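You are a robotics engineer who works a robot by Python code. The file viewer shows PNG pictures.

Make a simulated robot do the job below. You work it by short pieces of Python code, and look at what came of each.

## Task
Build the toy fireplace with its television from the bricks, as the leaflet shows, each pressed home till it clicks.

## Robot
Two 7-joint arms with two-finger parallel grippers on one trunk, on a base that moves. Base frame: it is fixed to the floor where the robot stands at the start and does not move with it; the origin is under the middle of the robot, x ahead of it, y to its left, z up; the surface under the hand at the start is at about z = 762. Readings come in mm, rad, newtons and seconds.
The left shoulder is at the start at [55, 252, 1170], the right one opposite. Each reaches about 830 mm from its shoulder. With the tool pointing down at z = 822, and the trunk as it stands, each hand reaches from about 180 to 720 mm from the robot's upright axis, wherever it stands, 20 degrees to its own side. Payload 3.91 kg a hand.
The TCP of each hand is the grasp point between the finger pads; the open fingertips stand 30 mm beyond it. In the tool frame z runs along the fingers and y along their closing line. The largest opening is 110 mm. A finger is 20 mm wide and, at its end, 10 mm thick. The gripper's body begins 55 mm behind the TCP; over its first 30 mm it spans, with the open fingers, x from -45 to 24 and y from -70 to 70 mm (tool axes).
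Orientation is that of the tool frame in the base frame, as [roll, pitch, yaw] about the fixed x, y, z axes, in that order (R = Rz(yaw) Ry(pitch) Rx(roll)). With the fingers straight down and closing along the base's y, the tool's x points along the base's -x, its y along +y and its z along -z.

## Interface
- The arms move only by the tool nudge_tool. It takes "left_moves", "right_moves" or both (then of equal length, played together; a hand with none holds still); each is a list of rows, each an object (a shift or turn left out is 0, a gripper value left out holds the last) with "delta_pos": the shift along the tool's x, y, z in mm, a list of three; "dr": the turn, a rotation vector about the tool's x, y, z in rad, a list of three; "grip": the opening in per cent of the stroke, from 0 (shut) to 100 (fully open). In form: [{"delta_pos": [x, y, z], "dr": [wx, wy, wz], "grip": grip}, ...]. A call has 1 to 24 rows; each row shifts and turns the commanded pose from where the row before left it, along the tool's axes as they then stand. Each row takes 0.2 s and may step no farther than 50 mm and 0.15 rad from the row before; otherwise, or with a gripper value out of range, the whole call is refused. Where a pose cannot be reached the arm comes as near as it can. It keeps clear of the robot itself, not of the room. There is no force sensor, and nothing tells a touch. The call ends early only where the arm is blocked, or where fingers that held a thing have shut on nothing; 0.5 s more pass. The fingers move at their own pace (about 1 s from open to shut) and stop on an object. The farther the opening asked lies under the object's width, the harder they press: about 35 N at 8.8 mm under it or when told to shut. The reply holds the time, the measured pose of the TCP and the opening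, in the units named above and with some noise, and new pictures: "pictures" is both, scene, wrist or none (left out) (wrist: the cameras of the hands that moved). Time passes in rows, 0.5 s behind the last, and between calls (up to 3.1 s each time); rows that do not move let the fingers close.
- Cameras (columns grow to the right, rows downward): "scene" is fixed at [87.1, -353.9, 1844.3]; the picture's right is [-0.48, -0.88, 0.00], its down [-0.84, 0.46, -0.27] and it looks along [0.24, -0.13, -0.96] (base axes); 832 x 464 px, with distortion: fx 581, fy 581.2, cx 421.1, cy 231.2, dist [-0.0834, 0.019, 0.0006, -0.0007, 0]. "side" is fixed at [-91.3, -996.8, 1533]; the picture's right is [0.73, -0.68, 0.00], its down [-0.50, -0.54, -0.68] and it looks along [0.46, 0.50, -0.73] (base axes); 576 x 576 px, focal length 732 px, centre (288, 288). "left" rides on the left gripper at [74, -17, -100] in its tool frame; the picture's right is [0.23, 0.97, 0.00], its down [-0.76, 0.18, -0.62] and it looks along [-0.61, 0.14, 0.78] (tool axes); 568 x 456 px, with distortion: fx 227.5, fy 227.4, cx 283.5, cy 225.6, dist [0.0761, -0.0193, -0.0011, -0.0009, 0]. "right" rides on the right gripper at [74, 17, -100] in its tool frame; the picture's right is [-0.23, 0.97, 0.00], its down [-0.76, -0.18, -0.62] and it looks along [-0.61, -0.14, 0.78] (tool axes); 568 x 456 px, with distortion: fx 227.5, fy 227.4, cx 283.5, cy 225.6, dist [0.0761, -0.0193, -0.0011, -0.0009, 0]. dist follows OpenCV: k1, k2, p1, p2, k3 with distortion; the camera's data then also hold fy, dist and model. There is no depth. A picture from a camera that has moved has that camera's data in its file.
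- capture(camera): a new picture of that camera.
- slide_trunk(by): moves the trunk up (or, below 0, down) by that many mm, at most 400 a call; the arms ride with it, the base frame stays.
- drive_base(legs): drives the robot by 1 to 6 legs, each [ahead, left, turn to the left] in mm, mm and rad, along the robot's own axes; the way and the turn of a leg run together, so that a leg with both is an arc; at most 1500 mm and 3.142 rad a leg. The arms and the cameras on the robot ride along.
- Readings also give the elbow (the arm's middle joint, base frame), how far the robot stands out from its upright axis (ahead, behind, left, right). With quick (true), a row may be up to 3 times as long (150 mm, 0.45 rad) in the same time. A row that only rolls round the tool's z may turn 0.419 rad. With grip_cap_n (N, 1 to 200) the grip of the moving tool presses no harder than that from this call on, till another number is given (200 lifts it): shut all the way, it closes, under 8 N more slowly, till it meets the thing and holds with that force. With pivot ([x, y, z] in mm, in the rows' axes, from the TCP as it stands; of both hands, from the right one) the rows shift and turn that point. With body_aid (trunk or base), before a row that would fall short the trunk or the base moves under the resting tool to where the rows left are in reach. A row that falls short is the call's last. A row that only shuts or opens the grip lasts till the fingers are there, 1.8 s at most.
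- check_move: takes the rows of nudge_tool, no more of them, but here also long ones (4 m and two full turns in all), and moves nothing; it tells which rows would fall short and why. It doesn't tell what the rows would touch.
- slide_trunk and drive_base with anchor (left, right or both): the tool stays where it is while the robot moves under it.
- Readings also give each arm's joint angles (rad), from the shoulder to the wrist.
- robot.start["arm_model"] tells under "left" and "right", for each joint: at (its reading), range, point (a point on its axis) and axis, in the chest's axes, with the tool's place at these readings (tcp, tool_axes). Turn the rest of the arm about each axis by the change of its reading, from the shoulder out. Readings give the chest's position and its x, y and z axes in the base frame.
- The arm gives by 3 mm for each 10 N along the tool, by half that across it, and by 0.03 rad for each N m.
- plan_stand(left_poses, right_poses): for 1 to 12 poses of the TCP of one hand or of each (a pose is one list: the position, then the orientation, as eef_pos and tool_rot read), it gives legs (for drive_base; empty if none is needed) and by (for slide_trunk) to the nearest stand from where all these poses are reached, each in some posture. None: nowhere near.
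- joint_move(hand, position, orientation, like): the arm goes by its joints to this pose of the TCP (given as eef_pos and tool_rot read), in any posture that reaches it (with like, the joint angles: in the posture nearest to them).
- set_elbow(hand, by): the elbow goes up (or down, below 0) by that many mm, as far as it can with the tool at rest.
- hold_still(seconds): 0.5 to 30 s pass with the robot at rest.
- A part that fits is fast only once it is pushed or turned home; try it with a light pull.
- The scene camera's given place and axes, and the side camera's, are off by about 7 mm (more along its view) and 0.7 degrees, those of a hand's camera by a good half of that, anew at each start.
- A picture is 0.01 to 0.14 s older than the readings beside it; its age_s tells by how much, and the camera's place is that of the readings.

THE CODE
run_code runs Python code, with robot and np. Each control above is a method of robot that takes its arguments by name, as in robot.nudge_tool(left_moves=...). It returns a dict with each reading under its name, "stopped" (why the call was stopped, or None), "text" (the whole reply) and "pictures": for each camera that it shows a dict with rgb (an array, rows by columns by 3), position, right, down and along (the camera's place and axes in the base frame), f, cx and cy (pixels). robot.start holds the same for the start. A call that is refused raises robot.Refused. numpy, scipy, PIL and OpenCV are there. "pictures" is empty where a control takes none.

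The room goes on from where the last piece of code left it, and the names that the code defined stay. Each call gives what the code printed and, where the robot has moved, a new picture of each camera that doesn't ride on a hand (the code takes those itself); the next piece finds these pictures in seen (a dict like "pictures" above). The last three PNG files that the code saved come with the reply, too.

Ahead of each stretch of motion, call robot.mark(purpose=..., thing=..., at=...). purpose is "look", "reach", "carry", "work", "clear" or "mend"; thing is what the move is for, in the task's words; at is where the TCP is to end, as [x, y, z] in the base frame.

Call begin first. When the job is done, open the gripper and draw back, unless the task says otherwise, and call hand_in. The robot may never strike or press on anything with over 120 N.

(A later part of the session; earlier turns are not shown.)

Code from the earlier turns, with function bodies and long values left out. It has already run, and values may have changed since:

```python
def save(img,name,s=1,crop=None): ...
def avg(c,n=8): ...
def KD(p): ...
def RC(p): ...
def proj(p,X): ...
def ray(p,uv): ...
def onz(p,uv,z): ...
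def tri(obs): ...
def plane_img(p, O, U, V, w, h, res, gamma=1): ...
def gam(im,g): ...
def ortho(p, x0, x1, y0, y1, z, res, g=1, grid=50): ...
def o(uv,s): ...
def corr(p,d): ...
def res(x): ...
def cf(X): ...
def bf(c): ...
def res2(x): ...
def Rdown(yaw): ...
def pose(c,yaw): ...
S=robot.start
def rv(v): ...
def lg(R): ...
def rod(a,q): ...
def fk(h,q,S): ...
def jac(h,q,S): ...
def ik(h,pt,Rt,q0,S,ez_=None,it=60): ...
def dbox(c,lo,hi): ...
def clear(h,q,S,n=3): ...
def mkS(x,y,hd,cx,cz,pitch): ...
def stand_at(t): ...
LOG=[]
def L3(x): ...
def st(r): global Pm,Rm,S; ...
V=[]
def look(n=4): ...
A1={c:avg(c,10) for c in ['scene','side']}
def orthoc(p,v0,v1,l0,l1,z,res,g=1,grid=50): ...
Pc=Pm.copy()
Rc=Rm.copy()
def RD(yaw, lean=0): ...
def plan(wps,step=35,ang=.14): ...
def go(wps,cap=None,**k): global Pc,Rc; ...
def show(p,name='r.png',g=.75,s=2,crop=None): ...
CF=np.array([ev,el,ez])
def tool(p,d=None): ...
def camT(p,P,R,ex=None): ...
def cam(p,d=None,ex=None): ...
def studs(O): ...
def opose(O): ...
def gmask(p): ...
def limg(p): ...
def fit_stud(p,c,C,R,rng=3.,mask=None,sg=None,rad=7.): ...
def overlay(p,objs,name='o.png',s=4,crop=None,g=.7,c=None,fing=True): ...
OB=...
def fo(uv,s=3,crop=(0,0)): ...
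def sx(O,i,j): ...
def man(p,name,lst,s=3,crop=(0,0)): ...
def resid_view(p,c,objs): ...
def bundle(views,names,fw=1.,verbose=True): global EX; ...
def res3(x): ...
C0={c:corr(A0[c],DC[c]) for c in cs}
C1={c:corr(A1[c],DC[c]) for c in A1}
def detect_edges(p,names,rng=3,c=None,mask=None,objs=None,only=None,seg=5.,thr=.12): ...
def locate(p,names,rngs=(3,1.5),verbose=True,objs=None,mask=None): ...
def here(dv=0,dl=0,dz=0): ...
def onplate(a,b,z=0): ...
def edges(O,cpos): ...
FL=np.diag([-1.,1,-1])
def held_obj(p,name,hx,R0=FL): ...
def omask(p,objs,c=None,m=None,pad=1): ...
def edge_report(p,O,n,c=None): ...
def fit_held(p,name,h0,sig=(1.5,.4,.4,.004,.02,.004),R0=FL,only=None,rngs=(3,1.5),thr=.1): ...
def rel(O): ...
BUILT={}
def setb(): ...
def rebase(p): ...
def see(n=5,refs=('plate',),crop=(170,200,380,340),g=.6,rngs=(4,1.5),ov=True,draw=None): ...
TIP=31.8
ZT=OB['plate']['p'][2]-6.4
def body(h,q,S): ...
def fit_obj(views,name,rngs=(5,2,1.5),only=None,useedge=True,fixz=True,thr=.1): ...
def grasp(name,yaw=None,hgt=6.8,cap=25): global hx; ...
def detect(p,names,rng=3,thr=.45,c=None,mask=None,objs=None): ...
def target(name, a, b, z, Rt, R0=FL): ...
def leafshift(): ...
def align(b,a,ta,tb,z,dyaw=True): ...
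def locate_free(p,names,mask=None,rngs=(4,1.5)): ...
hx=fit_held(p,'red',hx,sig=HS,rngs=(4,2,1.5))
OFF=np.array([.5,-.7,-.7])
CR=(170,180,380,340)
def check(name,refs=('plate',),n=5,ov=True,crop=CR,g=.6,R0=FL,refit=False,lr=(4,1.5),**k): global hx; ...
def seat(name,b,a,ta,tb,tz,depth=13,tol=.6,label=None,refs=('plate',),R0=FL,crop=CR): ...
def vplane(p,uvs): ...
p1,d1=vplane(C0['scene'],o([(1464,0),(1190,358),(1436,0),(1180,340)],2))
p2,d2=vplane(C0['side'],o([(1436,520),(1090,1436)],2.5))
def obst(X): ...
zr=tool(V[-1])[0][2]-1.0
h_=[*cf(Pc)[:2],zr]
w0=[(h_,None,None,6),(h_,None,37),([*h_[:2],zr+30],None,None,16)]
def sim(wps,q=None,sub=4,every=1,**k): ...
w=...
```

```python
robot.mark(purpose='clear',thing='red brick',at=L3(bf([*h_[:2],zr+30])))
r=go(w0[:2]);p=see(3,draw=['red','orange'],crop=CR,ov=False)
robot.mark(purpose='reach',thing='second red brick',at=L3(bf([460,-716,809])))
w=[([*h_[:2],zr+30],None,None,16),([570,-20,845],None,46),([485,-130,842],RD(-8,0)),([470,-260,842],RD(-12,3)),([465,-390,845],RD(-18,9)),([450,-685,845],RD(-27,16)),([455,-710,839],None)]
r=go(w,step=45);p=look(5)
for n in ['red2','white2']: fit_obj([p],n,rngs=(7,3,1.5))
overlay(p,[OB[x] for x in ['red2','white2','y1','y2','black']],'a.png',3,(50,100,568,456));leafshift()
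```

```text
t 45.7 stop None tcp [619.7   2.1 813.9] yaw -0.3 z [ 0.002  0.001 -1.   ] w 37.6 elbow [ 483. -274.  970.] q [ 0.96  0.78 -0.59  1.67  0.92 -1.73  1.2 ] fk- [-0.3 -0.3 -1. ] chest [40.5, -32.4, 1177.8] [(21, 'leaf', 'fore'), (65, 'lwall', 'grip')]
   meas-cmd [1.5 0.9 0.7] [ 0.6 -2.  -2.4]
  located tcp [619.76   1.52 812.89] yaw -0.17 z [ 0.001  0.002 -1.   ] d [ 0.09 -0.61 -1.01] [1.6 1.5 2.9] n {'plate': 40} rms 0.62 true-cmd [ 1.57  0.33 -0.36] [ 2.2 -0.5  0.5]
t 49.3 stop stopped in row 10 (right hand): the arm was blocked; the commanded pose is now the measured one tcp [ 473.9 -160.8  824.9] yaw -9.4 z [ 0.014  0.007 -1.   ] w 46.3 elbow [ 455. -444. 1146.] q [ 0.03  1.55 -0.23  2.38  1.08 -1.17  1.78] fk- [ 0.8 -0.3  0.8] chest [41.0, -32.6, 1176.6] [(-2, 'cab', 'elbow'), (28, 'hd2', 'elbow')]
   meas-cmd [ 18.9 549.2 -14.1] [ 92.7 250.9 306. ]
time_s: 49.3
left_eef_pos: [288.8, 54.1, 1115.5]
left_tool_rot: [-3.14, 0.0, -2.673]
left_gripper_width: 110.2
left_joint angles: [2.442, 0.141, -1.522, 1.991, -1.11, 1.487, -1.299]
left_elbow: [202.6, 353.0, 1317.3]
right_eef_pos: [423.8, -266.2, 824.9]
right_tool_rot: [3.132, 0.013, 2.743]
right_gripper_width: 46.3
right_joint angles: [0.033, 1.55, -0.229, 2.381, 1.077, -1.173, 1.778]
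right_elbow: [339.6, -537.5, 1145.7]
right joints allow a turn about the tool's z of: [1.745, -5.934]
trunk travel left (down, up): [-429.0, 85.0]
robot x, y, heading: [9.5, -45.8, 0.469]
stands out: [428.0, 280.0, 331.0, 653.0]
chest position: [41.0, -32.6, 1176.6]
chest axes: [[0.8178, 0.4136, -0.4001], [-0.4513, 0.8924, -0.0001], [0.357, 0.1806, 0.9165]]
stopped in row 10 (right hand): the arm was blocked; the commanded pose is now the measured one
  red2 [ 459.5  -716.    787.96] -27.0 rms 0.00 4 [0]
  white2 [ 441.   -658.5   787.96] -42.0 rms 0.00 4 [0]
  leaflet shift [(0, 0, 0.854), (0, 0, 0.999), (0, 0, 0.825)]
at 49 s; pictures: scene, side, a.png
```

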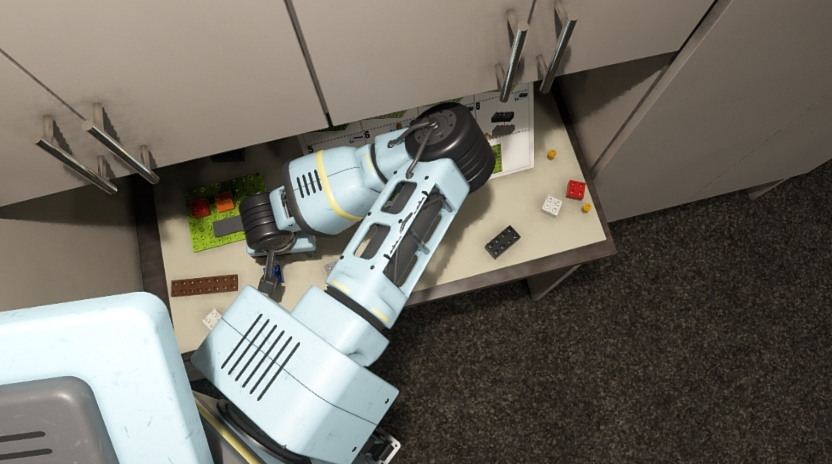

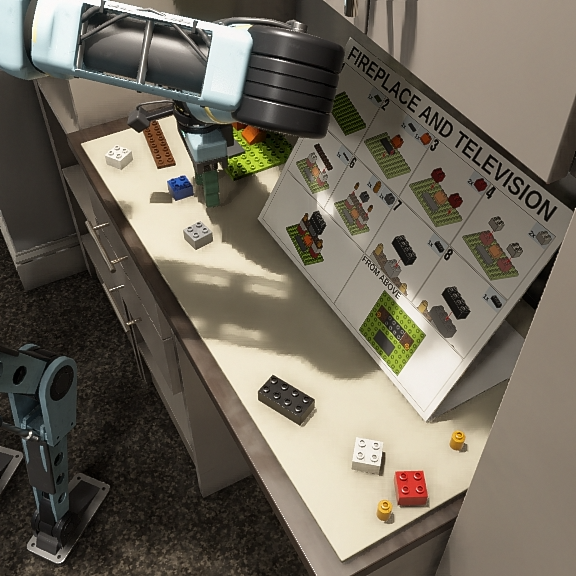

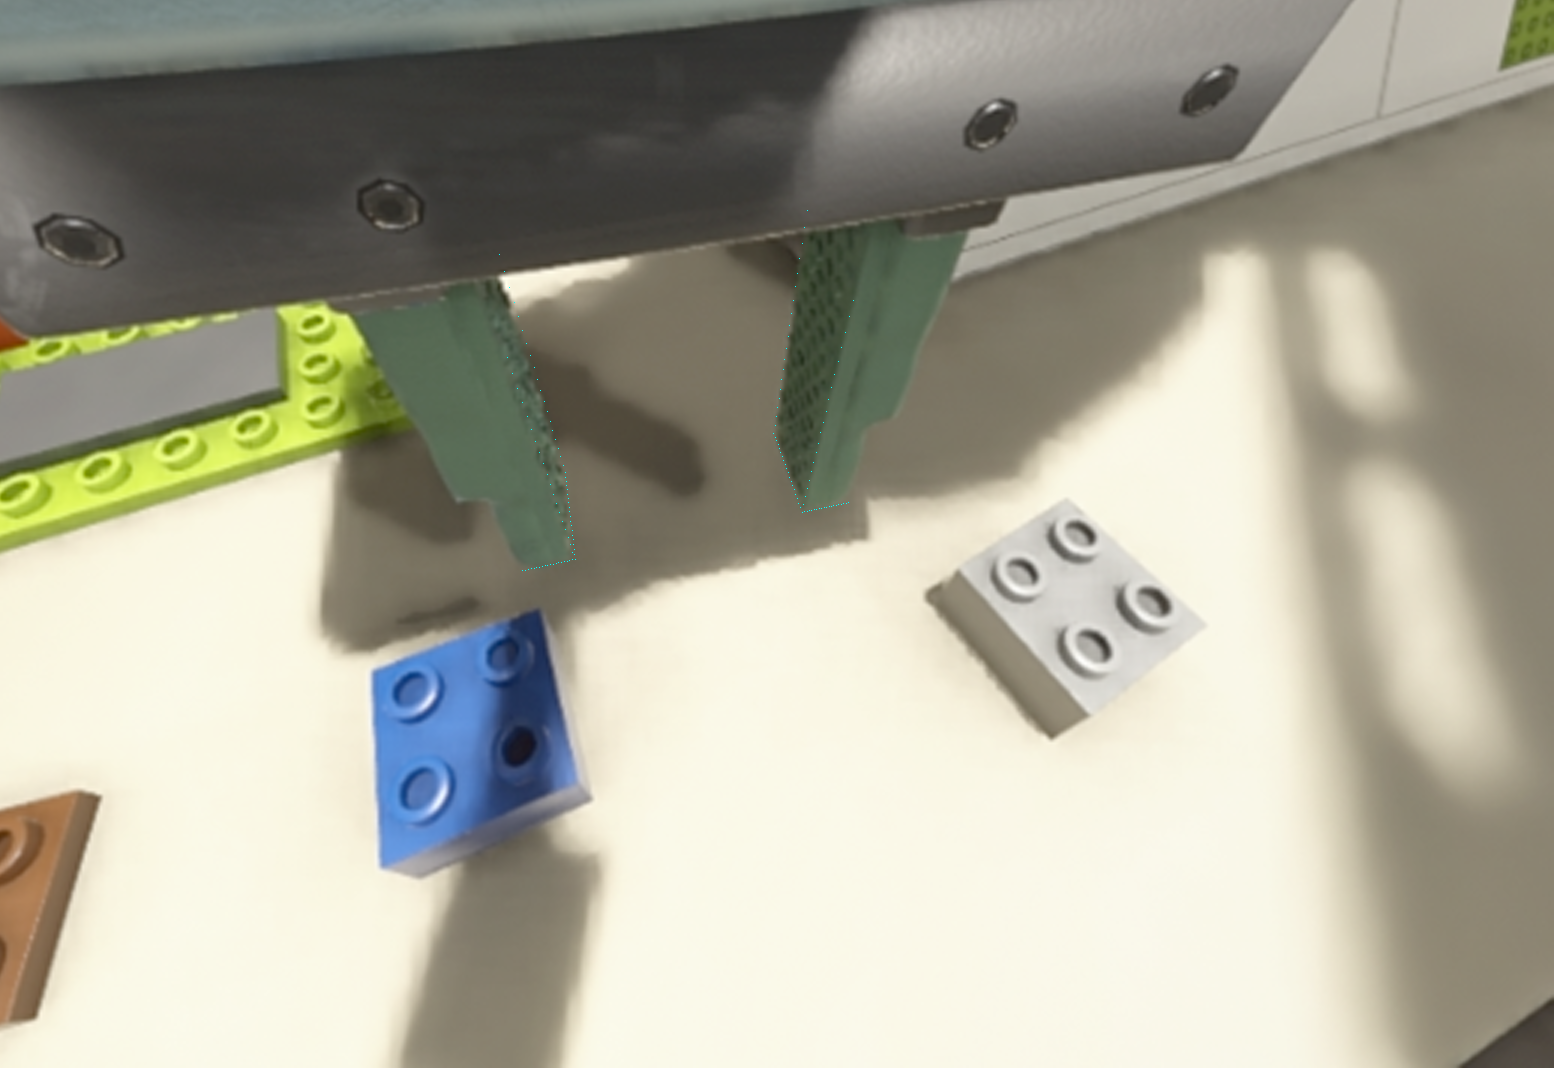

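```python
def sync():
    global Pc,Rc
    Pc=Pm.copy();Rc=Rm.copy()
sync()
robot.mark(purpose='mend',thing='elbow away from the wall cabinet',at=L3(Pm))
r=robot.set_elbow(hand='right',by=-160);st(r);print(r['text'].splitlines()[-1]);sync()
def jpath(q1,q0=None,n=12,verbose=True):
    q0=np.array(S['right_joint angles']) if q0 is None else q0;worst={};zmin=1e9
    for t_ in np.linspace(0,1,n+1):
        q=q0+(q1-q0)*t_;p_,R,pts,ax=fk('right',q,S);cl=clear('right',q,S,4);zmin=min(zmin,p_[2])
        for c__ in cl: worst[c__[1:]]=min(worst.get(c__[1:],999),c__[0])
        if verbose: print(round(t_,2),cf(p_).round(),'el',cf(pts[3]).round(),cf(R[:,2]).round(2),cl[:2])
    return round(zmin),sorted((v,k) for k,v in worst.items())[:3]
for ez_ in (990,1030):
    qa,e=ik('right',bf([445,-680,850]),RD(-27,16),[-.5,.5,1.5,1.4,1,-1.4,0],S,ez_=ez_);print(qa,e);print(jpath(qa))
```

```text
t 51.0 stop None tcp [ 473.8 -160.7  825. ] yaw -9.4 z [ 0.013  0.01  -1.   ] w 46.3 elbow [ 363. -450.  994.] q [-0.05  0.98  0.14  2.38  0.93 -1.69  1.45] fk- [0.4 0.  0.8] chest [40.8, -32.6, 1177.0] [(62, 'leaf', 'grip'), (152, 'cab', 'wrist')]
chest axes: [[0.8181, 0.4137, -0.3994], [-0.4513, 0.8924, -0.0001], [0.3563, 0.1803, 0.9168]]
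[-0.505  0.415  1.538  1.525  0.977 -1.488 -0.08 ] 4.698472206368602e-06
0.0 [ 474. -161.  826.] el [ 363. -451.  993.] [ 0.01  0.01 -1.  ] [(62, 'leaf', 'grip'), (152, 'cab', 'wrist')]
0.08 [ 503. -177.  824.] el [ 349. -453.  986.] [ 0.03  0.03 -1.  ] [(40, 'leaf', 'grip'), (154, 'cab', 'wrist')]
0.17 [ 529. -201.  822.] el [ 334. -456.  981.] [ 0.05  0.05 -1.  ] [(18, 'leaf', 'grip'), (156, 'cab', 'wrist')]
0.25 [ 551. -231.  821.] el [ 319. -459.  977.] [ 0.07  0.06 -1.  ] [(-4, 'leaf', 'grip'), (158, 'cab', 'wrist')]
0.33 [ 569. -268.  819.] el [ 303. -462.  973.] [ 0.1   0.07 -0.99] [(-18, 'leaf', 'grip'), (159, 'cab', 'wrist')]
0.42 [ 581. -311.  818.] el [ 286. -465.  971.] [ 0.12  0.07 -0.99] [(-33, 'leaf', 'grip'), (161, 'cab', 'wrist')]
0.5 [ 586. -359.  818.] el [ 268. -468.  970.] [ 0.14  0.06 -0.99] [(-43, 'leaf', 'grip'), (158, 'back', 'grip')]
0.58 [ 583. -411.  819.] el [ 250. -470.  970.] [ 0.16  0.05 -0.99] [(-41, 'leaf', 'grip'), (160, 'back', 'grip')]
0.67 [ 573. -466.  820.] el [ 231. -473.  972.] [ 0.18  0.02 -0.98] [(-31, 'leaf', 'grip'), (160, 'cab', 'wrist')]
0.75 [ 553. -521.  824.] el [ 212. -474.  975.] [ 0.2  -0.   -0.98] [(-12, 'leaf', 'grip'), (157, 'cab', 'wrist')]
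0.83 [ 525. -577.  830.] el [ 192. -475.  979.] [ 0.22 -0.04 -0.97] [(13, 'leaf', 'grip'), (108, 'rcab', 'grip')]
0.92 [ 489. -630.  839.] el [ 172. -476.  984.] [ 0.23 -0.08 -0.97] [(48, 'leaf', 'grip'), (57, 'rcab', 'grip')]
1.0 [ 445. -680.  850.] el [ 152. -476.  990.] [ 0.25 -0.13 -0.96] [(39, 'rcab', 'grip'), (91, 'leaf', 'grip')]
(818, [(-43, ('leaf', 'grip')), (39, ('rcab', 'grip')), (147, ('cab', 'wrist'))])
[-0.675  0.428  1.432  1.525  1.128 -1.342  0.005] 6.867044778602097e-05
0.0 [ 474. -161.  826.] el [ 363. -451.  993.] [ 0.01  0.01 -1.  ] [(62, 'leaf', 'grip'), (152, 'cab', 'wrist')]
0.08 [ 495. -177.  819.] el [ 347. -455.  987.] [ 0.01  0.04 -1.  ] [(42, 'leaf', 'grip'), (159, 'cab', 'wrist')]
0.17 [ 515. -199.  812.] el [ 331. -459.  983.] [ 0.01  0.06 -1.  ] [(19, 'leaf', 'grip'), (166, 'cab', 'wrist')]
0.25 [ 532. -228.  806.] el [ 313. -464.  981.] [ 0.02  0.08 -1.  ] [(0, 'leaf', 'grip'), (172, 'cab', 'wrist')]
0.33 [ 546. -263.  800.] el [ 295. -469.  980.] [ 0.03  0.1  -1.  ] [(-14, 'leaf', 'grip'), (178, 'cab', 'wrist')]
0.42 [ 555. -304.  795.] el [ 276. -474.  980.] [ 0.05  0.1  -0.99] [(-28, 'leaf', 'grip'), (182, 'cab', 'fore')]
0.5 [ 559. -350.  793.] el [ 257. -478.  982.] [ 0.07  0.1  -0.99] [(-38, 'leaf', 'grip'), (179, 'back', 'grip')]
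0.58 [ 558. -401.  792.] el [ 237. -482.  986.] [ 0.1   0.09 -0.99] [(-36, 'leaf', 'grip'), (181, 'back', 'grip')]
0.67 [ 549. -455.  795.] el [ 217. -486.  992.] [ 0.13  0.07 -0.99] [(-27, 'leaf', 'grip'), (185, 'cab', 'wrist')]
0.75 [ 534. -511.  801.] el [ 197. -489.  999.] [ 0.16  0.04 -0.99] [(-10, 'leaf', 'grip'), (167, 'rcab', 'grip')]
0.83 [ 512. -569.  812.] el [ 177. -492. 1008.] [ 0.19 -0.   -0.98] [(14, 'leaf', 'grip'), (114, 'rcab', 'grip')]
0.92 [ 482. -625.  828.] el [ 156. -493. 1018.] [ 0.22 -0.06 -0.97] [(48, 'leaf', 'grip'), (60, 'rcab', 'grip')]
1.0 [ 445. -680.  850.] el [ 136. -494. 1030.] [ 0.25 -0.13 -0.96] [(39, 'rcab', 'grip'), (91, 'leaf', 'grip')]
(792, [(-38, ('leaf', 'grip')), (39, ('rcab', 'grip')), (150, ('cab', 'wrist'))])
at 51 s; pictures: scene, side
```

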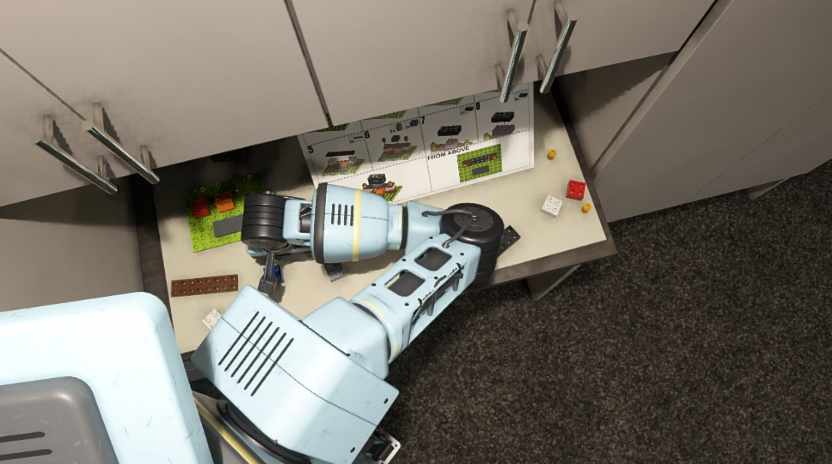

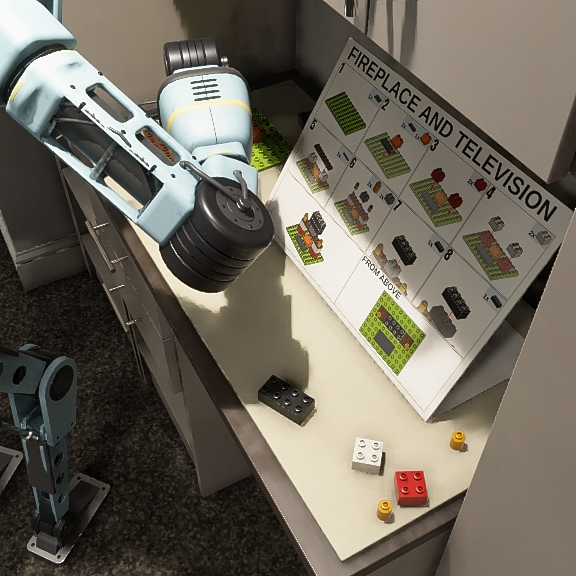

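```python
w=[([470,-185,845],RD(-10,1)),([466,-260,848],RD(-12,3)),([462,-390,848],RD(-18,9)),([450,-685,847],RD(-27,16)),([455,-710,840],None)]
q=sim(w,step=42)
```

```text
[ 470. -185.  845.] el [ 347. -467. 1006.] [-0.19  0.98  0.32  2.44  0.98 -1.72  1.42] 0.0 [(73, 'leaf', 'grip'), (133, 'cab', 'wrist')]
[ 468. -222.  846.] el [ 305. -486. 1011.] [-0.37  0.89  0.53  2.46  0.96 -1.7   1.31] 0.0 [(69, 'leaf', 'grip'), (132, 'cab', 'wrist')]
[ 466. -260.  848.] el [ 263. -498. 1017.] [-0.51  0.79  0.69  2.46  0.96 -1.67  1.18] 0.0 [(69, 'leaf', 'grip'), (131, 'cab', 'wrist')]
[ 465. -292.  848.] el [ 229. -503. 1022.] [-0.59  0.71  0.8   2.45  0.95 -1.64  1.08] 0.0 [(70, 'leaf', 'grip'), (132, 'cab', 'wrist')]
[ 464. -325.  848.] el [ 198. -505. 1029.] [-0.66  0.63  0.89  2.42  0.95 -1.59  0.99] 0.0 [(71, 'leaf', 'grip'), (133, 'cab', 'wrist')]
[ 463. -357.  848.] el [ 172. -505. 1035.] [-0.71  0.56  0.96  2.39  0.96 -1.54  0.9 ] 0.0 [(73, 'leaf', 'grip'), (135, 'cab', 'wrist')]
[ 462. -390.  848.] el [ 150. -503. 1042.] [-0.74  0.5   1.03  2.34  0.97 -1.49  0.81] 0.0 [(74, 'leaf', 'grip'), (136, 'cab', 'wrist')]
[ 460. -427.  848.] el [ 133. -501. 1049.] [-0.78  0.45  1.09  2.27  1.   -1.44  0.71] 0.0 [(75, 'leaf', 'grip'), (138, 'cab', 'wrist')]
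[ 459. -464.  848.] el [ 122. -500. 1054.] [-0.8   0.42  1.14  2.19  1.04 -1.39  0.61] 0.0 [(77, 'leaf', 'grip'), (139, 'cab', 'wrist')]
[ 458. -501.  848.] el [ 115. -499. 1059.] [-0.82  0.4   1.19  2.1   1.07 -1.35  0.52] 0.0 [(78, 'leaf', 'grip'), (141, 'cab', 'wrist')]
[ 456. -538.  848.] el [ 112. -499. 1062.] [-0.83  0.39  1.22  2.    1.11 -1.31  0.42] 0.0 [(79, 'leaf', 'grip'), (143, 'cab', 'wrist')]
[ 454. -574.  847.] el [ 113. -500. 1064.] [-0.83  0.4   1.26  1.89  1.15 -1.28  0.33] 0.0 [(81, 'leaf', 'grip'), (116, 'rcab', 'grip')]
[ 453. -611.  847.] el [ 117. -502. 1065.] [-0.83  0.41  1.29  1.77  1.18 -1.25  0.24] 0.0 [(81, 'rcab', 'grip'), (82, 'leaf', 'grip')]
[ 452. -648.  847.] el [ 125. -505. 1066.] [-0.82  0.44  1.31  1.64  1.22 -1.22  0.15] 0.0 [(50, 'rcab', 'grip'), (83, 'leaf', 'grip')]
[ 450. -685.  847.] el [ 137. -509. 1066.] [-0.81  0.47  1.34  1.49  1.26 -1.2   0.05] 0.0 [(34, 'rcab', 'grip'), (85, 'leaf', 'grip')]
[ 455. -710.  840.] el [ 156. -513. 1064.] [-0.79  0.53  1.34  1.35  1.28 -1.19 -0.04] 0.0 [(16, 'rcab', 'grip'), (77, 'leaf', 'grip')]
rows 16 [(16, ('rcab', 'grip')), (69, ('leaf', 'grip')), (131, ('cab', 'wrist')), (159, ('hd2', 'wrist'))]
at 51 s; pictures: none, as the robot has not moved
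```

```python
def go(wps,cap=None,**k):
    global Pc,Rc
    rows,poses=plan(wps,**k);assert len(rows)<=24,len(rows)
    kw={} if cap is None else {'grip_cap_n':cap};q_=S['right_joint angles'];st0=(Pc.copy(),Rc.copy())
    r=robot.nudge_tool(right_moves=rows,**kw);Pc,Rc=poses[-1];st(r);LOG[-1].update(Pc=Pc.copy(),Rc=Rc.copy(),poses=[st0]+poses,q0=q_)
    print('   meas-cmd',cf(Pm-Pc).round(1),(cf(lg(Rm@Rc.T))*1000).round(1))
    if r['stopped']: sync();raise RuntimeError(r['stopped'])
    return r
robot.mark(purpose='reach',thing='second red brick',at=L3(bf([460,-716,809])))
w[-1]=([452,-698,843],None)
r=go(w,step=42);p=look(5)
for n in ['red2','white2']: fit_obj([p],n,rngs=(7,3,1.5))
overlay(p,[OB[x] for x in ['red2','white2','y1','y2','black']],'a.png',3,(50,50,568,456));leafshift()
```

```text
t 54.6 stop None tcp [ 452.9 -695.9  843.5] yaw -26.9 z [ 0.251 -0.122 -0.96 ] w 46.3 elbow [ 147. -510. 1065.] q [-0.8   0.5   1.34  1.43  1.26 -1.2   0.01] fk- [0.1 0.1 1. ] chest [40.9, -32.6, 1177.0] [(29, 'rcab', 'grip'), (81, 'leaf', 'grip')]
   meas-cmd [0.9 2.1 0.5] [ 3.1 -5.8  1. ]
  red2 [ 459.34 -715.58  787.96] -28.07 rms 0.92 44 [4]
  white2 [ 440.13 -658.34  787.96] -41.2 rms 0.43 38 [4]
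  leaflet shift [(0, 0, 0.997), (0, 0, 0.997), (0, 0, 0.411)]
at 55 s; pictures: scene, side, a.png
```

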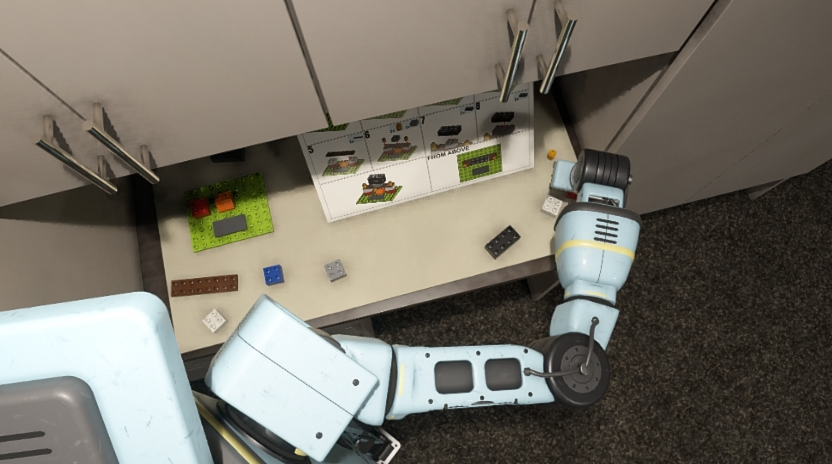

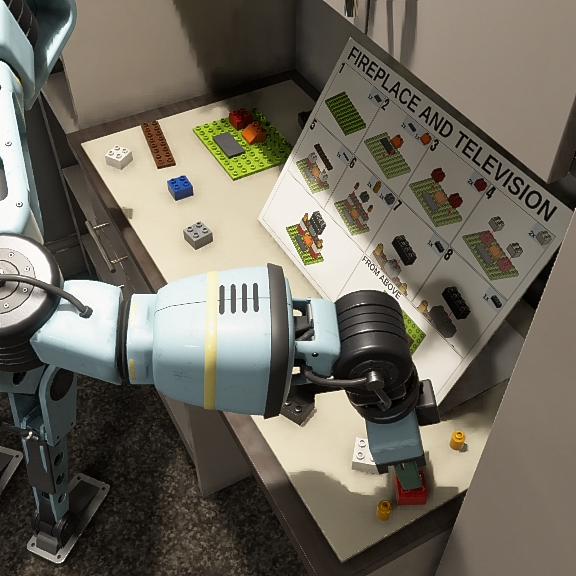

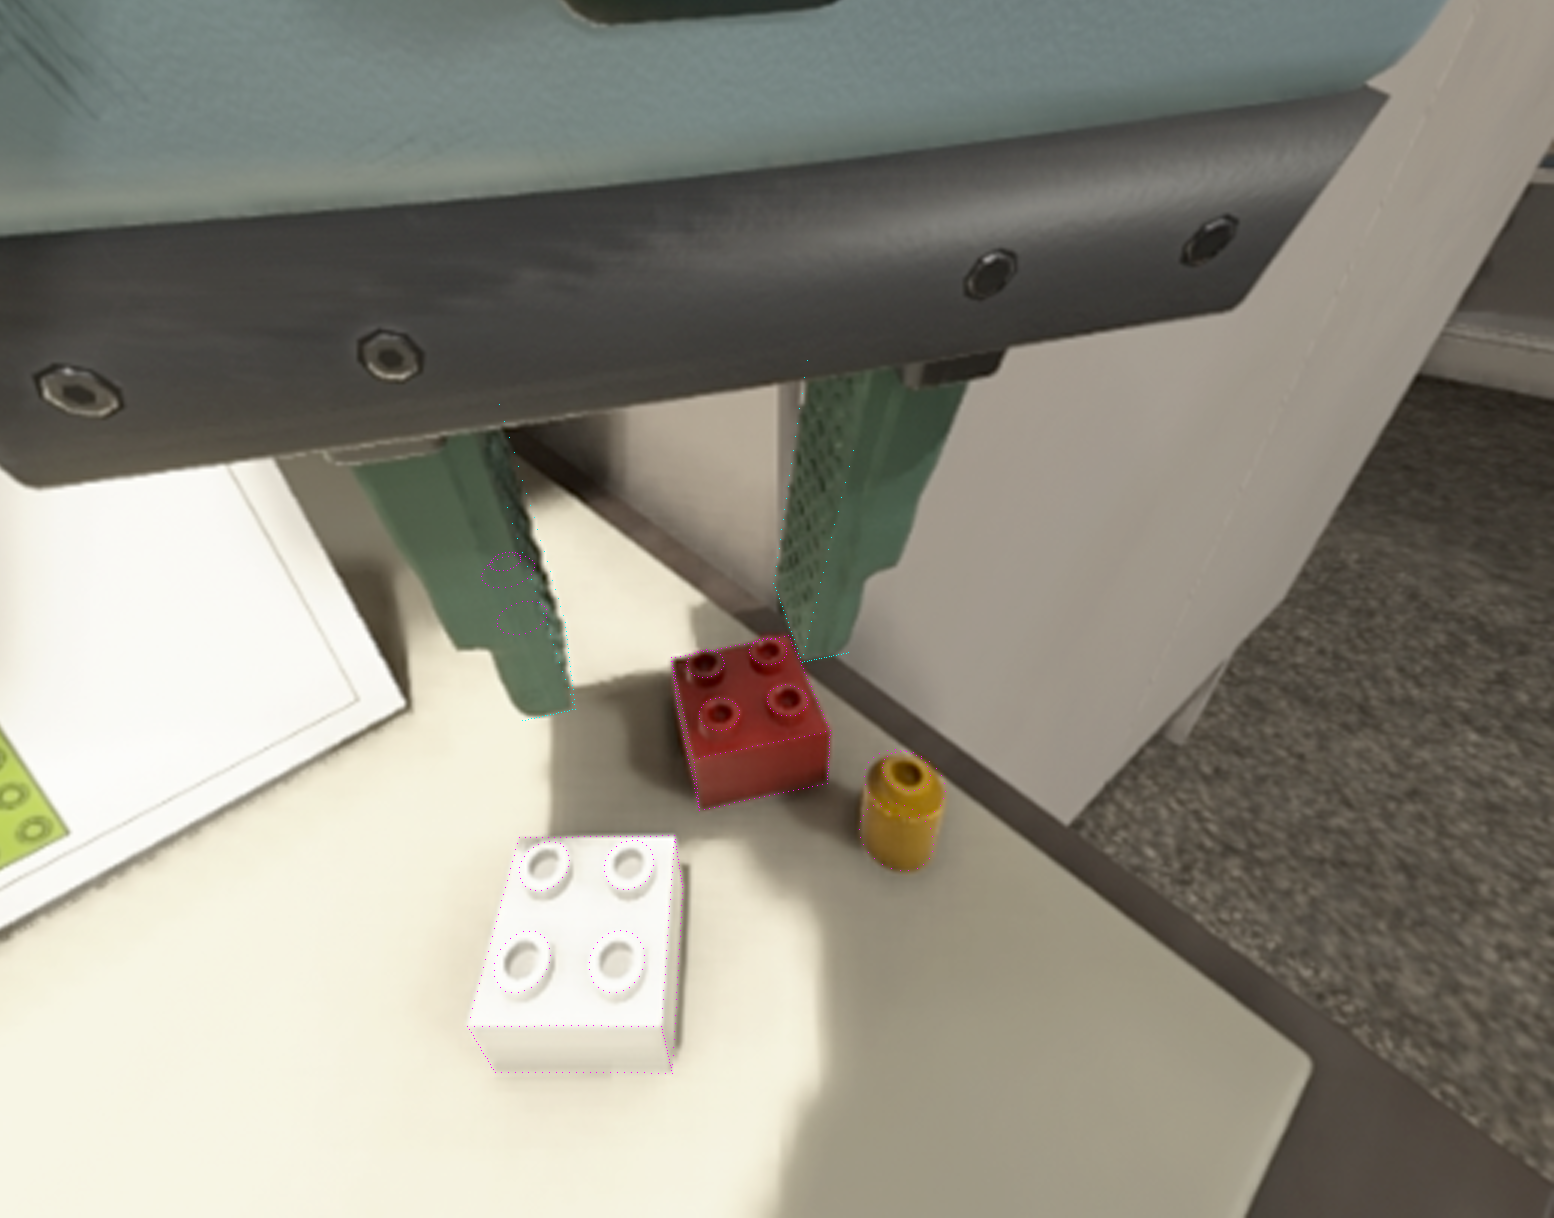

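```python
def R0L(lean): return rv([0,-np.radians(lean),0]).T@FL
def grasp(name,yaw=None,hgt=7.5,cap=25,lean=0,up=18,dry=False):
    global hx
    O=OB[name];yaw=O['yaw'] if yaw is None else yaw;Rt=RD(yaw-.08,lean);Rr=CF@Rt
    mid=(hgt+O['h'])/2;tip=np.r_[O['p'][:2],ZT+mid]+Rr[:,2]*(mid-hgt)/abs(Rr[2,2]);t=tip-TIP*Rr[:,2]
    w=[(t-OFF+[0,0,up],Rt,None,18),(t-OFF,None,None,7),(t-OFF,None),(t-OFF,None,0)]
    if dry: return w
    go(w,cap=cap);hx=np.r_[Rr.T@(np.r_[O['p'][:2],ZT+O['h']]-t),0,0,0]
def after_grasp(name,refs,lean=0):
    global hx
    p=look(5);locate(p,refs,mask=omask(p,[held_obj(p,name,hx,R0L(lean))]+[OB[x] for x in BUILT]));P,R=tool(p)
    hx[:3]=R.T@(np.r_[OB[name]['p'][:2],ZT+OB[name]['h']]-P);hx[1]=.1;print('  expect',hx[:3].round(2),'tip height',round((P+R[:,2]*TIP)[2]-ZT-10*abs(R[2,0]),2))
    hx=fit_held(p,name,hx,sig=(1,.5,.4,.004,.005,.004),R0=R0L(lean),rngs=(4,2,1.5));overlay(p,[held_obj(p,name,hx,R0L(lean))],'a.png',7,CR)
fit_obj([V[-1]],'y2',rngs=(3,1.5),useedge=False)
OFF=np.array([1,1.,.5])
grasp('red2',hgt=9.3,lean=16);after_grasp('red2',['white2','y2'],16)
```

```text
y2 [ 418.87 -723.15  787.96] 0.0 rms 0.00 6 [1]
t 57.2 stop None tcp [ 453.8 -712.7  807.8] yaw -28.1 z [ 0.247 -0.129 -0.96 ] w 30.7 elbow [ 161. -509. 1052.] q [-0.73  0.53  1.28  1.29  1.25 -1.14 -0.06] fk- [-0.1 -0.2  1.1] chest [40.9, -32.7, 1177.0] [(17, 'rcab', 'grip'), (62, 'leaf', 'grip')]
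   meas-cmd [ 1.9  0.5 -0.3] [ 0.9 -3.6  0.3]
  located tcp [ 453.36 -712.43  808.01] yaw -27.93 z [ 0.247 -0.129 -0.96 ] d [-0.41  0.23  0.21] [-1.   0.2  3.5] n {'white2': 4, 'y2': 1} rms 0.64 true-cmd [ 1.49  0.68 -0.11] [-0.1 -3.4  3.9]
  expect [-0.91  0.1  21.15] tip height 5.93
  held [-1.1   0.17 20.91] [-0.9  2.1 -0.5] sd [0.17 0.09 0.3 ] [3.8 4.1 3.4] studs [[-0.3, 0.2], [-0.3, -0.3], [-0.1, 0.1], [0.4, 1.2]]
  edges {'t1': [0.1, -0.1, -0.4], 'v1': [0.5, 0.5], 'b1': [0.3, 0.2, 0.2, -0.0, -0.8], 'v2': [0.2, 0.1], 't3': [-0.1, -0.5, -0.6, 0.3, -0.3]}
at 57 s; pictures: scene, side, a.png
```

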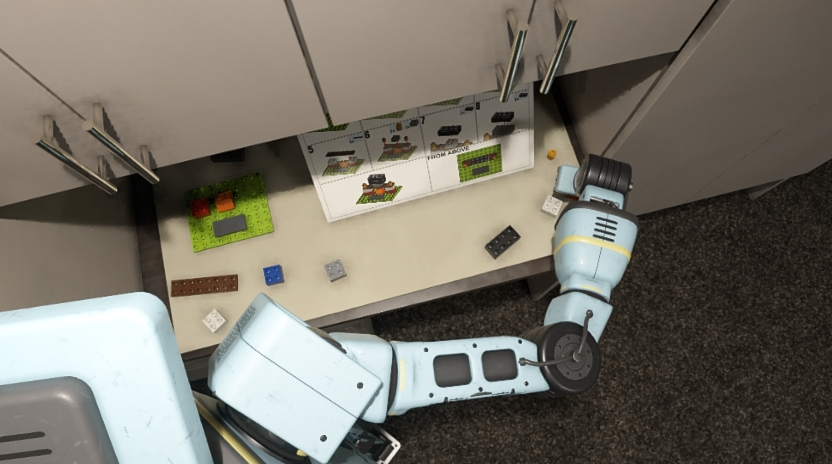

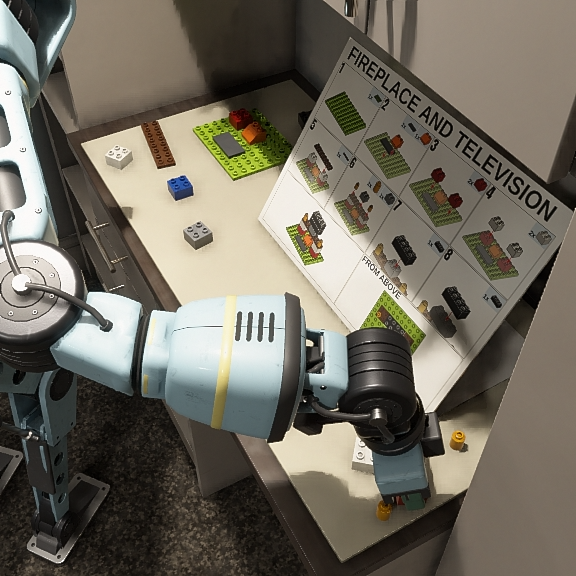

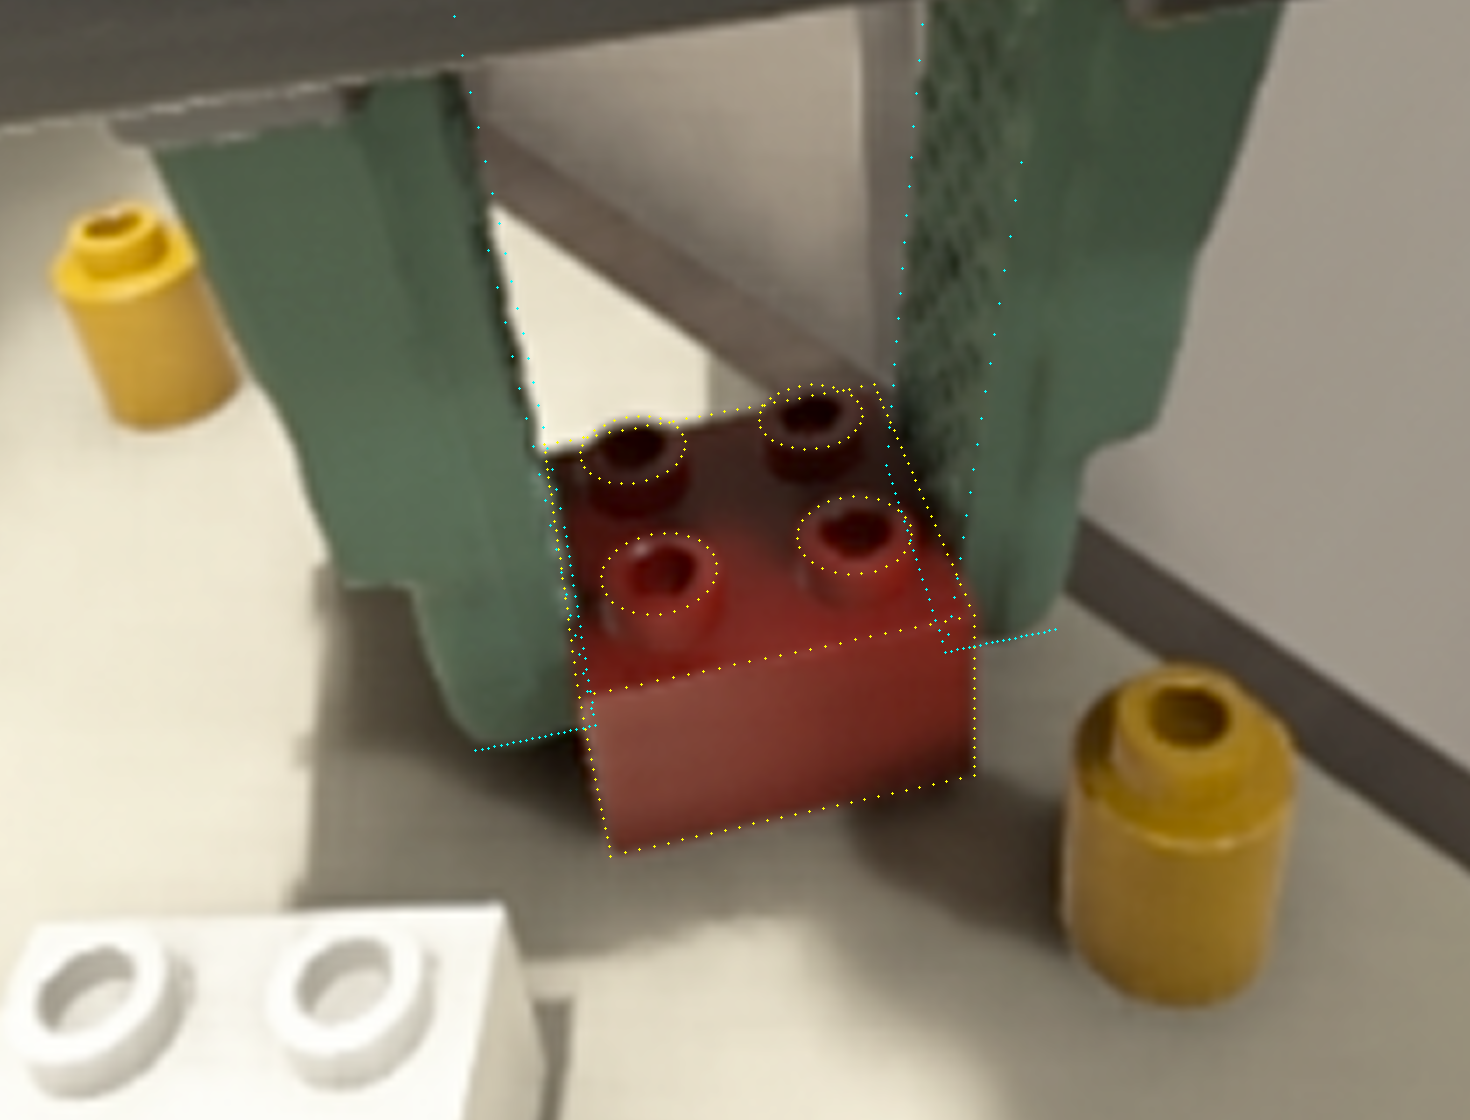

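```python
fit_obj([V[-1]],'y1',rngs=(3,1.5),useedge=False)
def track(q,poses,sub,lim6=None,W=None):
    q=np.array(q,float);out=[];P0,R0=fk('right',q,S)[:2]
    for P,R in poses:
        for s_ in range(1,sub+1):
            Pt,Rt=P0+(P-P0)*s_/sub,R0@rv(lg(R0.T@R)*s_/sub);q,e=ik('right',Pt,Rt,q,S,it=6)
            if lim6 and q[5]<-lim6:
                J=jac('right',q,S)[0];n=np.linalg.svd(J)[2][-1];q=q+n*(-lim6-q[5])/n[5];q,e=ik('right',Pt,Rt,q,S,it=6)
        P0,R0=P,R;out.append(q)
    return out
def mk(c0,R0,wps,**k):
    global Pc,Rc
    sv=Pc,Rc;Pc,Rc=bf(c0),R0;ps=plan(wps,**k)[1];Pc,Rc=sv;return ps
def qat(t): return [l for l in LOG if abs(l['time_s']-t)<.06][0]['right_joint angles']
cases={'tilecarry':(qat(9.8),mk([710,64,801],RD(89.5),[([710,64,809],None),([695,48,828],RD(86),None,20),([625,0,838],RD(45)),([574,-39,828],RD(3)),([570,-43,817],RD(-.6),None,8)]),qat(13.6)),
'toorange':(qat(23.0),mk([570,-47,813],RD(0),[([569,-47,822],None),([562,-75,838],RD(-7)),([544,-174,834],RD(-33.8))]),qat(25.0)),
'orcarry':(qat(27.1),mk([546,-175,807],RD(-33.8),[([546,-175,817],None),([549,-160,835],RD(-28),None,25),([609,-55,833],RD(-2)),([615,-47,821],RD(0),None,6)]),qat(29.4)),
'tored':(qat(34.3),mk([616,-48,813],RD(0),[([616,-48,839],None,None,20),([560,-110,842],RD(-8)),([488.6,-173.5,838],RD(-15)),([485.6,-176.5,830],None)]),qat(36.7)),
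'redcarry':(qat(39.0),mk([486,-176,808],RD(-15),[([486,-176,822],None),([496,-164,850],None),([611,-2,848],RD(0)),([619,1,838],None),([619,1,823],None,None,8)]),qat(41.9)),
'fail':(qat(45.7),mk([618,1,813],RD(0),[([618,1,843],None,None,16),([570,-20,845],None),([485,-130,842],RD(-8,0)),([480,-173,842],RD(-9.3,1))],step=45),qat(49.3))}
for k,(q_,ps,qe) in cases.items():
    print(k,'real',round(fk('right',qe,S)[2][3][2]),[(sub,l6,[round(fk('right',x,S)[2][3][2]) for x in tr[-1:]],round(max(fk('right',x,S)[2][3][2] for x in tr))) for sub,l6 in [(1,None),(2,None),(6,None),(2,1.8),(6,1.8),(6,1.78)] for tr in [track(q_,ps,sub,l6)]])
```

```text
y1 [ 544.5  -694.5   787.96] 0.0 rms 0.00 4 [0]
tilecarry real 962 [(1, None, [948], 1007), (2, None, [947], 1007), (6, None, [946], 1007), (2, 1.8, [961], 1007), (6, 1.8, [961], 1007), (6, 1.78, [967], 1007)]
toorange real 1062 [(1, None, [1022], 1022), (2, None, [1016], 1016), (6, None, [1012], 1012), (2, 1.8, [1016], 1016), (6, 1.8, [1012], 1012), (6, 1.78, [1020], 1020)]
orcarry real 981 [(1, None, [986], 1058), (2, None, [984], 1057), (6, None, [983], 1056), (2, 1.8, [984], 1057), (6, 1.8, [983], 1056), (6, 1.78, [983], 1056)]
tored real 1074 [(1, None, [1098], 1101), (2, None, [1092], 1095), (6, None, [1078], 1081), (2, 1.8, [1092], 1095), (6, 1.8, [1078], 1081), (6, 1.78, [1078], 1081)]
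redcarry real 974 [(1, None, [976], 1085), (2, None, [976], 1085), (6, None, [974], 1085), (2, 1.8, [978], 1085), (6, 1.8, [978], 1085), (6, 1.78, [983], 1085)]
fail real 1145 [(1, None, [1095], 1095), (2, None, [1085], 1085), (6, None, [1105], 1105), (2, 1.8, [1212], 1212), (6, 1.8, [1213], 1213), (6, 1.78, [1198], 1198)]
at 57 s; pictures: none, as the robot has not moved
```

```python
def sim(wps,q=None,sub=4,every=1,l6=1.78,start=None,**k):
    q=np.array(S['right_joint angles']) if q is None else q
    poses=plan(wps,**k)[1] if start is None else mk(start[0],start[1],wps,**k);worst={};tr=track(q,poses,sub,l6)
    for n_,((P,R),q) in enumerate(zip(poses,tr)):
        cl=clear('right',q,S,4);f=fk('right',q,S)
        for c__ in cl: worst[c__[1:]]=min(worst.get(c__[1:],999),c__[0])
        if every and(n_%every==0 or n_==len(poses)-1): print(cf(P).round(),'el',cf(f[2][3]).round(),q.round(2),round(np.linalg.norm(f[0]-P),1),cl[:2])
    print('rows',len(poses),'max elbow',round(max(fk('right',x,S)[2][3][2] for x in tr)),sorted((v,k) for k,v in worst.items())[:4])
    return q
OFF=np.array([1.2,-.2,.3]);LEAN=16
Rt=RD(OB['plate']['yaw']-.1,LEAN);t=target('red2',16,-48,8.5,Rt,R0L(LEAN));print(t)
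wa=[(here(0,0,14),None,None,14),(here(-2,8,42),None),([470,-520,850],RD(-20,14)),([480,-330,850],RD(-13,10))]
qa=sim(wa,step=42,every=3)
wb=[([492,-190,848],RD(-8,8)),([550,-115,848],RD(-2,14)),([t[0],t[1],846],Rt),(t,None,None,10)]
q=sim(wb,q=qa,start=wa[-1],step=42)
for d_ in (-20,20):
    q_,e=ik('right',bf(wa[-1][0]),wa[-1][1],qa,S,ez_=fk('right',qa,S)[2][3][2]+d_);sim(wb,q=q_,start=wa[-1],step=42,every=0)
for ez_ in (1000,1030):
    qb,e=ik('right',bf([545,-100,860]),RD(-2,14),[.5,1.1,-.3,2.2,1.1,-1.6,1.4],S,ez_=ez_);print(qb,jpath(qb,qa,n=8))
```

```text
[610.142 -95.416 822.35 ]
[ 452. -713.  822.] el [ 159. -510. 1055.] [-0.76  0.53  1.31  1.31  1.26 -1.16 -0.04] 0.0 [(18, 'rcab', 'grip'), (70, 'leaf', 'grip')]
[ 458. -631.  850.] el [ 124. -504. 1065.] [-0.82  0.43  1.31  1.7   1.2  -1.24  0.19] 0.0 [(62, 'rcab', 'grip'), (80, 'leaf', 'grip')]
[ 470. -520.  850.] el [ 119. -500. 1058.] [-0.81  0.41  1.21  2.04  1.08 -1.31  0.44] 0.0 [(72, 'leaf', 'grip'), (139, 'cab', 'wrist')]
[ 476. -406.  850.] el [ 150. -504. 1043.] [-0.75  0.5   1.06  2.3   0.97 -1.44  0.73] 0.0 [(68, 'leaf', 'grip'), (135, 'cab', 'wrist')]
[ 480. -330.  850.] el [ 199. -505. 1028.] [-0.65  0.63  0.9   2.41  0.9  -1.55  0.94] 0.0 [(65, 'leaf', 'grip'), (132, 'cab', 'wrist')]
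rows 12 max elbow 1068 [(18, ('rcab', 'grip')), (65, ('leaf', 'grip')), (132, ('cab', 'wrist')), (158, ('hd2', 'wrist'))]
[ 483. -295.  850.] el [ 230. -502. 1021.] [-0.58  0.71  0.8   2.44  0.87 -1.59  1.05] 0.0 [(63, 'leaf', 'grip'), (132, 'cab', 'wrist')]
[ 486. -260.  849.] el [ 266. -496. 1015.] [-0.49  0.8   0.67  2.46  0.86 -1.63  1.15] 0.0 [(60, 'leaf', 'grip'), (132, 'cab', 'wrist')]
[ 489. -225.  848.] el [ 306. -486. 1011.] [-0.37  0.89  0.53  2.46  0.85 -1.66  1.27] 0.0 [(63, 'leaf', 'grip'), (132, 'cab', 'wrist')]
[ 492. -190.  848.] el [ 346. -470. 1009.] [-0.21  0.98  0.34  2.44  0.86 -1.69  1.38] 0.0 [(64, 'leaf', 'grip'), (132, 'cab', 'wrist')]
[ 511. -165.  848.] el [ 379. -453. 1010.] [-0.03  1.04  0.17  2.39  0.84 -1.68  1.41] 0.0 [(53, 'leaf', 'grip'), (132, 'cab', 'wrist')]
[ 531. -140.  848.] el [ 402. -431. 1003.] [ 0.16  1.06 -0.    2.34  0.81 -1.69  1.4 ] 0.0 [(40, 'leaf', 'grip'), (134, 'cab', 'wrist')]
[ 550. -115.  848.] el [ 419. -407.  990.] [ 0.34  1.02 -0.14  2.27  0.77 -1.72  1.36] 0.0 [(44, 'leaf', 'grip'), (135, 'cab', 'wrist')]
[ 580. -105.  847.] el [ 429. -392.  986.] [ 0.44  1.   -0.19  2.18  0.76 -1.7   1.29] 0.0 [(55, 'leaf', 'grip'), (137, 'cab', 'wrist')]
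[610. -95. 846.] el [ 440. -377.  982.] [ 0.53  0.98 -0.24  2.08  0.74 -1.68  1.22] 0.0 [(55, 'leaf', 'fore'), (139, 'cab', 'wrist')]
[610. -95. 838.] el [ 438. -377.  980.] [ 0.52  0.97 -0.25  2.06  0.73 -1.67  1.21] 0.0 [(53, 'leaf', 'fore'), (146, 'cab', 'upper')]
[610. -95. 830.] el [ 436. -376.  977.] [ 0.52  0.96 -0.25  2.05  0.71 -1.65  1.21] 0.0 [(51, 'leaf', 'fore'), (148, 'cab', 'upper')]
[610. -95. 822.] el [ 433. -376.  975.] [ 0.51  0.96 -0.26  2.04  0.7  -1.63  1.21] 0.0 [(48, 'leaf', 'fore'), (150, 'cab', 'upper')]
rows 12 max elbow 1021 [(40, ('leaf', 'grip')), (48, ('leaf', 'fore')), (132, ('cab', 'wrist')), (146, ('cab', 'upper'))]
rows 12 max elbow 1000 [(40, ('leaf', 'grip')), (49, ('leaf', 'fore')), (132, ('cab', 'wrist')), (159, ('back', 'grip'))]
rows 12 max elbow 1050 [(40, ('leaf', 'grip')), (48, ('leaf', 'fore')), (105, ('cab', 'elbow')), (119, ('hd2', 'elbow'))]
0.0 [ 480. -330.  850.] el [ 199. -505. 1028.] [ 0.17 -0.04 -0.98] [(65, 'leaf', 'grip'), (132, 'cab', 'wrist')]
0.12 [ 489. -284.  837.] el [ 230. -493. 1003.] [ 0.15  0.03 -0.99] [(52, 'leaf', 'grip'), (143, 'cab', 'wrist')]
0.25 [ 497. -240.  831.] el [ 262. -479.  985.] [ 0.13  0.08 -0.99] [(47, 'leaf', 'grip'), (149, 'cab', 'wrist')]
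0.38 [ 504. -201.  830.] el [ 295. -464.  973.] [ 0.13  0.1  -0.99] [(43, 'leaf', 'grip'), (150, 'cab', 'wrist')]
0.5 [ 511. -168.  832.] el [ 328. -449.  968.] [ 0.13  0.11 -0.99] [(39, 'leaf', 'grip'), (148, 'cab', 'wrist')]
0.62 [ 517. -141.  837.] el [ 359. -434.  968.] [ 0.14  0.1  -0.99] [(36, 'leaf', 'grip'), (143, 'cab', 'wrist')]
0.75 [ 525. -121.  843.] el [ 388. -420.  974.] [ 0.16  0.08 -0.98] [(34, 'leaf', 'grip'), (137, 'cab', 'wrist')]
0.88 [ 534. -107.  851.] el [ 414. -407.  985.] [ 0.2   0.04 -0.98] [(50, 'leaf', 'grip'), (130, 'cab', 'wrist')]
1.0 [ 545. -100.  860.] el [ 437. -397. 1000.] [ 0.24 -0.01 -0.97] [(59, 'leaf', 'grip'), (123, 'cab', 'wrist')]
[ 0.457  1.056 -0.257  2.291  0.806 -1.738  1.442] (830, [(34, ('leaf', 'grip')), (123, ('cab', 'wrist')), (149, ('hd1', 'wrist'))])
0.0 [ 480. -330.  850.] el [ 199. -505. 1028.] [ 0.17 -0.04 -0.98] [(65, 'leaf', 'grip'), (132, 'cab', 'wrist')]
0.12 [ 491. -276.  837.] el [ 235. -493. 1003.] [ 0.15  0.05 -0.99] [(52, 'leaf', 'grip'), (143, 'cab', 'wrist')]
0.25 [ 499. -227.  831.] el [ 272. -478.  986.] [ 0.13  0.1  -0.99] [(47, 'leaf', 'grip'), (149, 'cab', 'wrist')]
0.38 [ 505. -185.  831.] el [ 309. -463.  977.] [ 0.12  0.13 -0.98] [(43, 'leaf', 'grip'), (149, 'cab', 'wrist')]
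0.5 [ 510. -150.  835.] el [ 344. -447.  975.] [ 0.12  0.14 -0.98] [(38, 'leaf', 'grip'), (146, 'cab', 'wrist')]
0.62 [ 516. -125.  840.] el [ 377. -432.  981.] [ 0.13  0.13 -0.98] [(36, 'leaf', 'grip'), (141, 'cab', 'wrist')]
0.75 [ 523. -108.  846.] el [ 407. -420.  992.] [ 0.16  0.1  -0.98] [(46, 'leaf', 'grip'), (135, 'cab', 'wrist')]
0.88 [ 533. -100.  853.] el [ 432. -410. 1009.] [ 0.19  0.05 -0.98] [(57, 'leaf', 'grip'), (129, 'cab', 'wrist')]
1.0 [ 545. -100.  860.] el [ 453. -403. 1030.] [ 0.24 -0.01 -0.97] [(59, 'leaf', 'grip'), (111, 'cab', 'elbow')]
[ 0.533  1.159 -0.385  2.291  0.858 -1.652  1.52 ] (831, [(36, ('leaf', 'grip')), (111, ('cab', 'elbow')), (129, ('cab', 'wrist'))])
at 57 s; pictures: none, as the robot has not moved
```

```python
robot.mark(purpose='carry',thing='second red brick',at=L3(bf(t-[0,0,8.5])))
r=go(wa,step=42,cap=200);assert abs(r['right_elbow'][2]-1028)<25
p=look(3);show(p,'b.png',.8,2.5)
r=go(wb+[(t,None),(t,None)],step=42);b,a=check('red2',R0=R0L(LEAN),refit=True,lr=(6,2,1.5))
```

```text
t 60.1 stop None tcp [ 483.9 -332.1  850.8] yaw -13.0 z [ 0.172 -0.038 -0.984] w 30.6 elbow [ 203. -504. 1028.] q [-0.65  0.63  0.91  2.4   0.91 -1.55  0.93] fk- [-1.5  0.4  0.5] chest [40.9, -32.7, 1177.0] [(64, 'leaf', 'grip'), (131, 'cab', 'wrist')]
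   meas-cmd [ 3.9 -2.1  0.8] [ 1.  -2.8 -0.6]
t 62.9 stop None tcp [611.7 -96.7 822.9] yaw -0.1 z [ 0.273 -0.001 -0.962] w 30.6 elbow [ 435. -377.  979.] q [ 0.52  0.97 -0.28  2.03  0.71 -1.62  1.22] fk- [-0.1  1.3 -0.9] chest [41.0, -32.4, 1176.7] [(47, 'leaf', 'fore'), (147, 'cab', 'upper')]
   meas-cmd [ 1.5 -1.3  0.6] [-0.6  3.3  0.8]
  located tcp [611.79 -96.02 821.76] yaw 0.02 z [ 0.272 -0.    -0.962] d [ 0.14  0.7  -1.14] [0.4 0.5 1.2] n {'plate': 16} rms 0.70 true-cmd [ 1.65 -0.6  -0.59] [-0.2  3.8  2. ]
  held [-0.94  0.19 20.75] [-0.9  3.6 -1. ] sd [0.11 0.08 0.17] [2.  2.7 2.7] studs [[-0.4, 0.3], [0.2, 0.2], [0.2, 0.4], [0.2, 0.3]]
  edges {'t1': [0.0, 0.0, -0.1], 'v1': [0.3, 0.6], 'b1': [0.1, 0.6, 0.4, -0.1, 0.5], 'v2': [-0.4, -0.5], 't3': [-0.2, 0.1, -0.6, 0.2, -0.2]}
  bottom centre on plate [ 16.08 -48.38   7.7 ] rot deg [0.03 0.42 0.08]
at 63 s; pictures: scene, side, b.png, a.png
```

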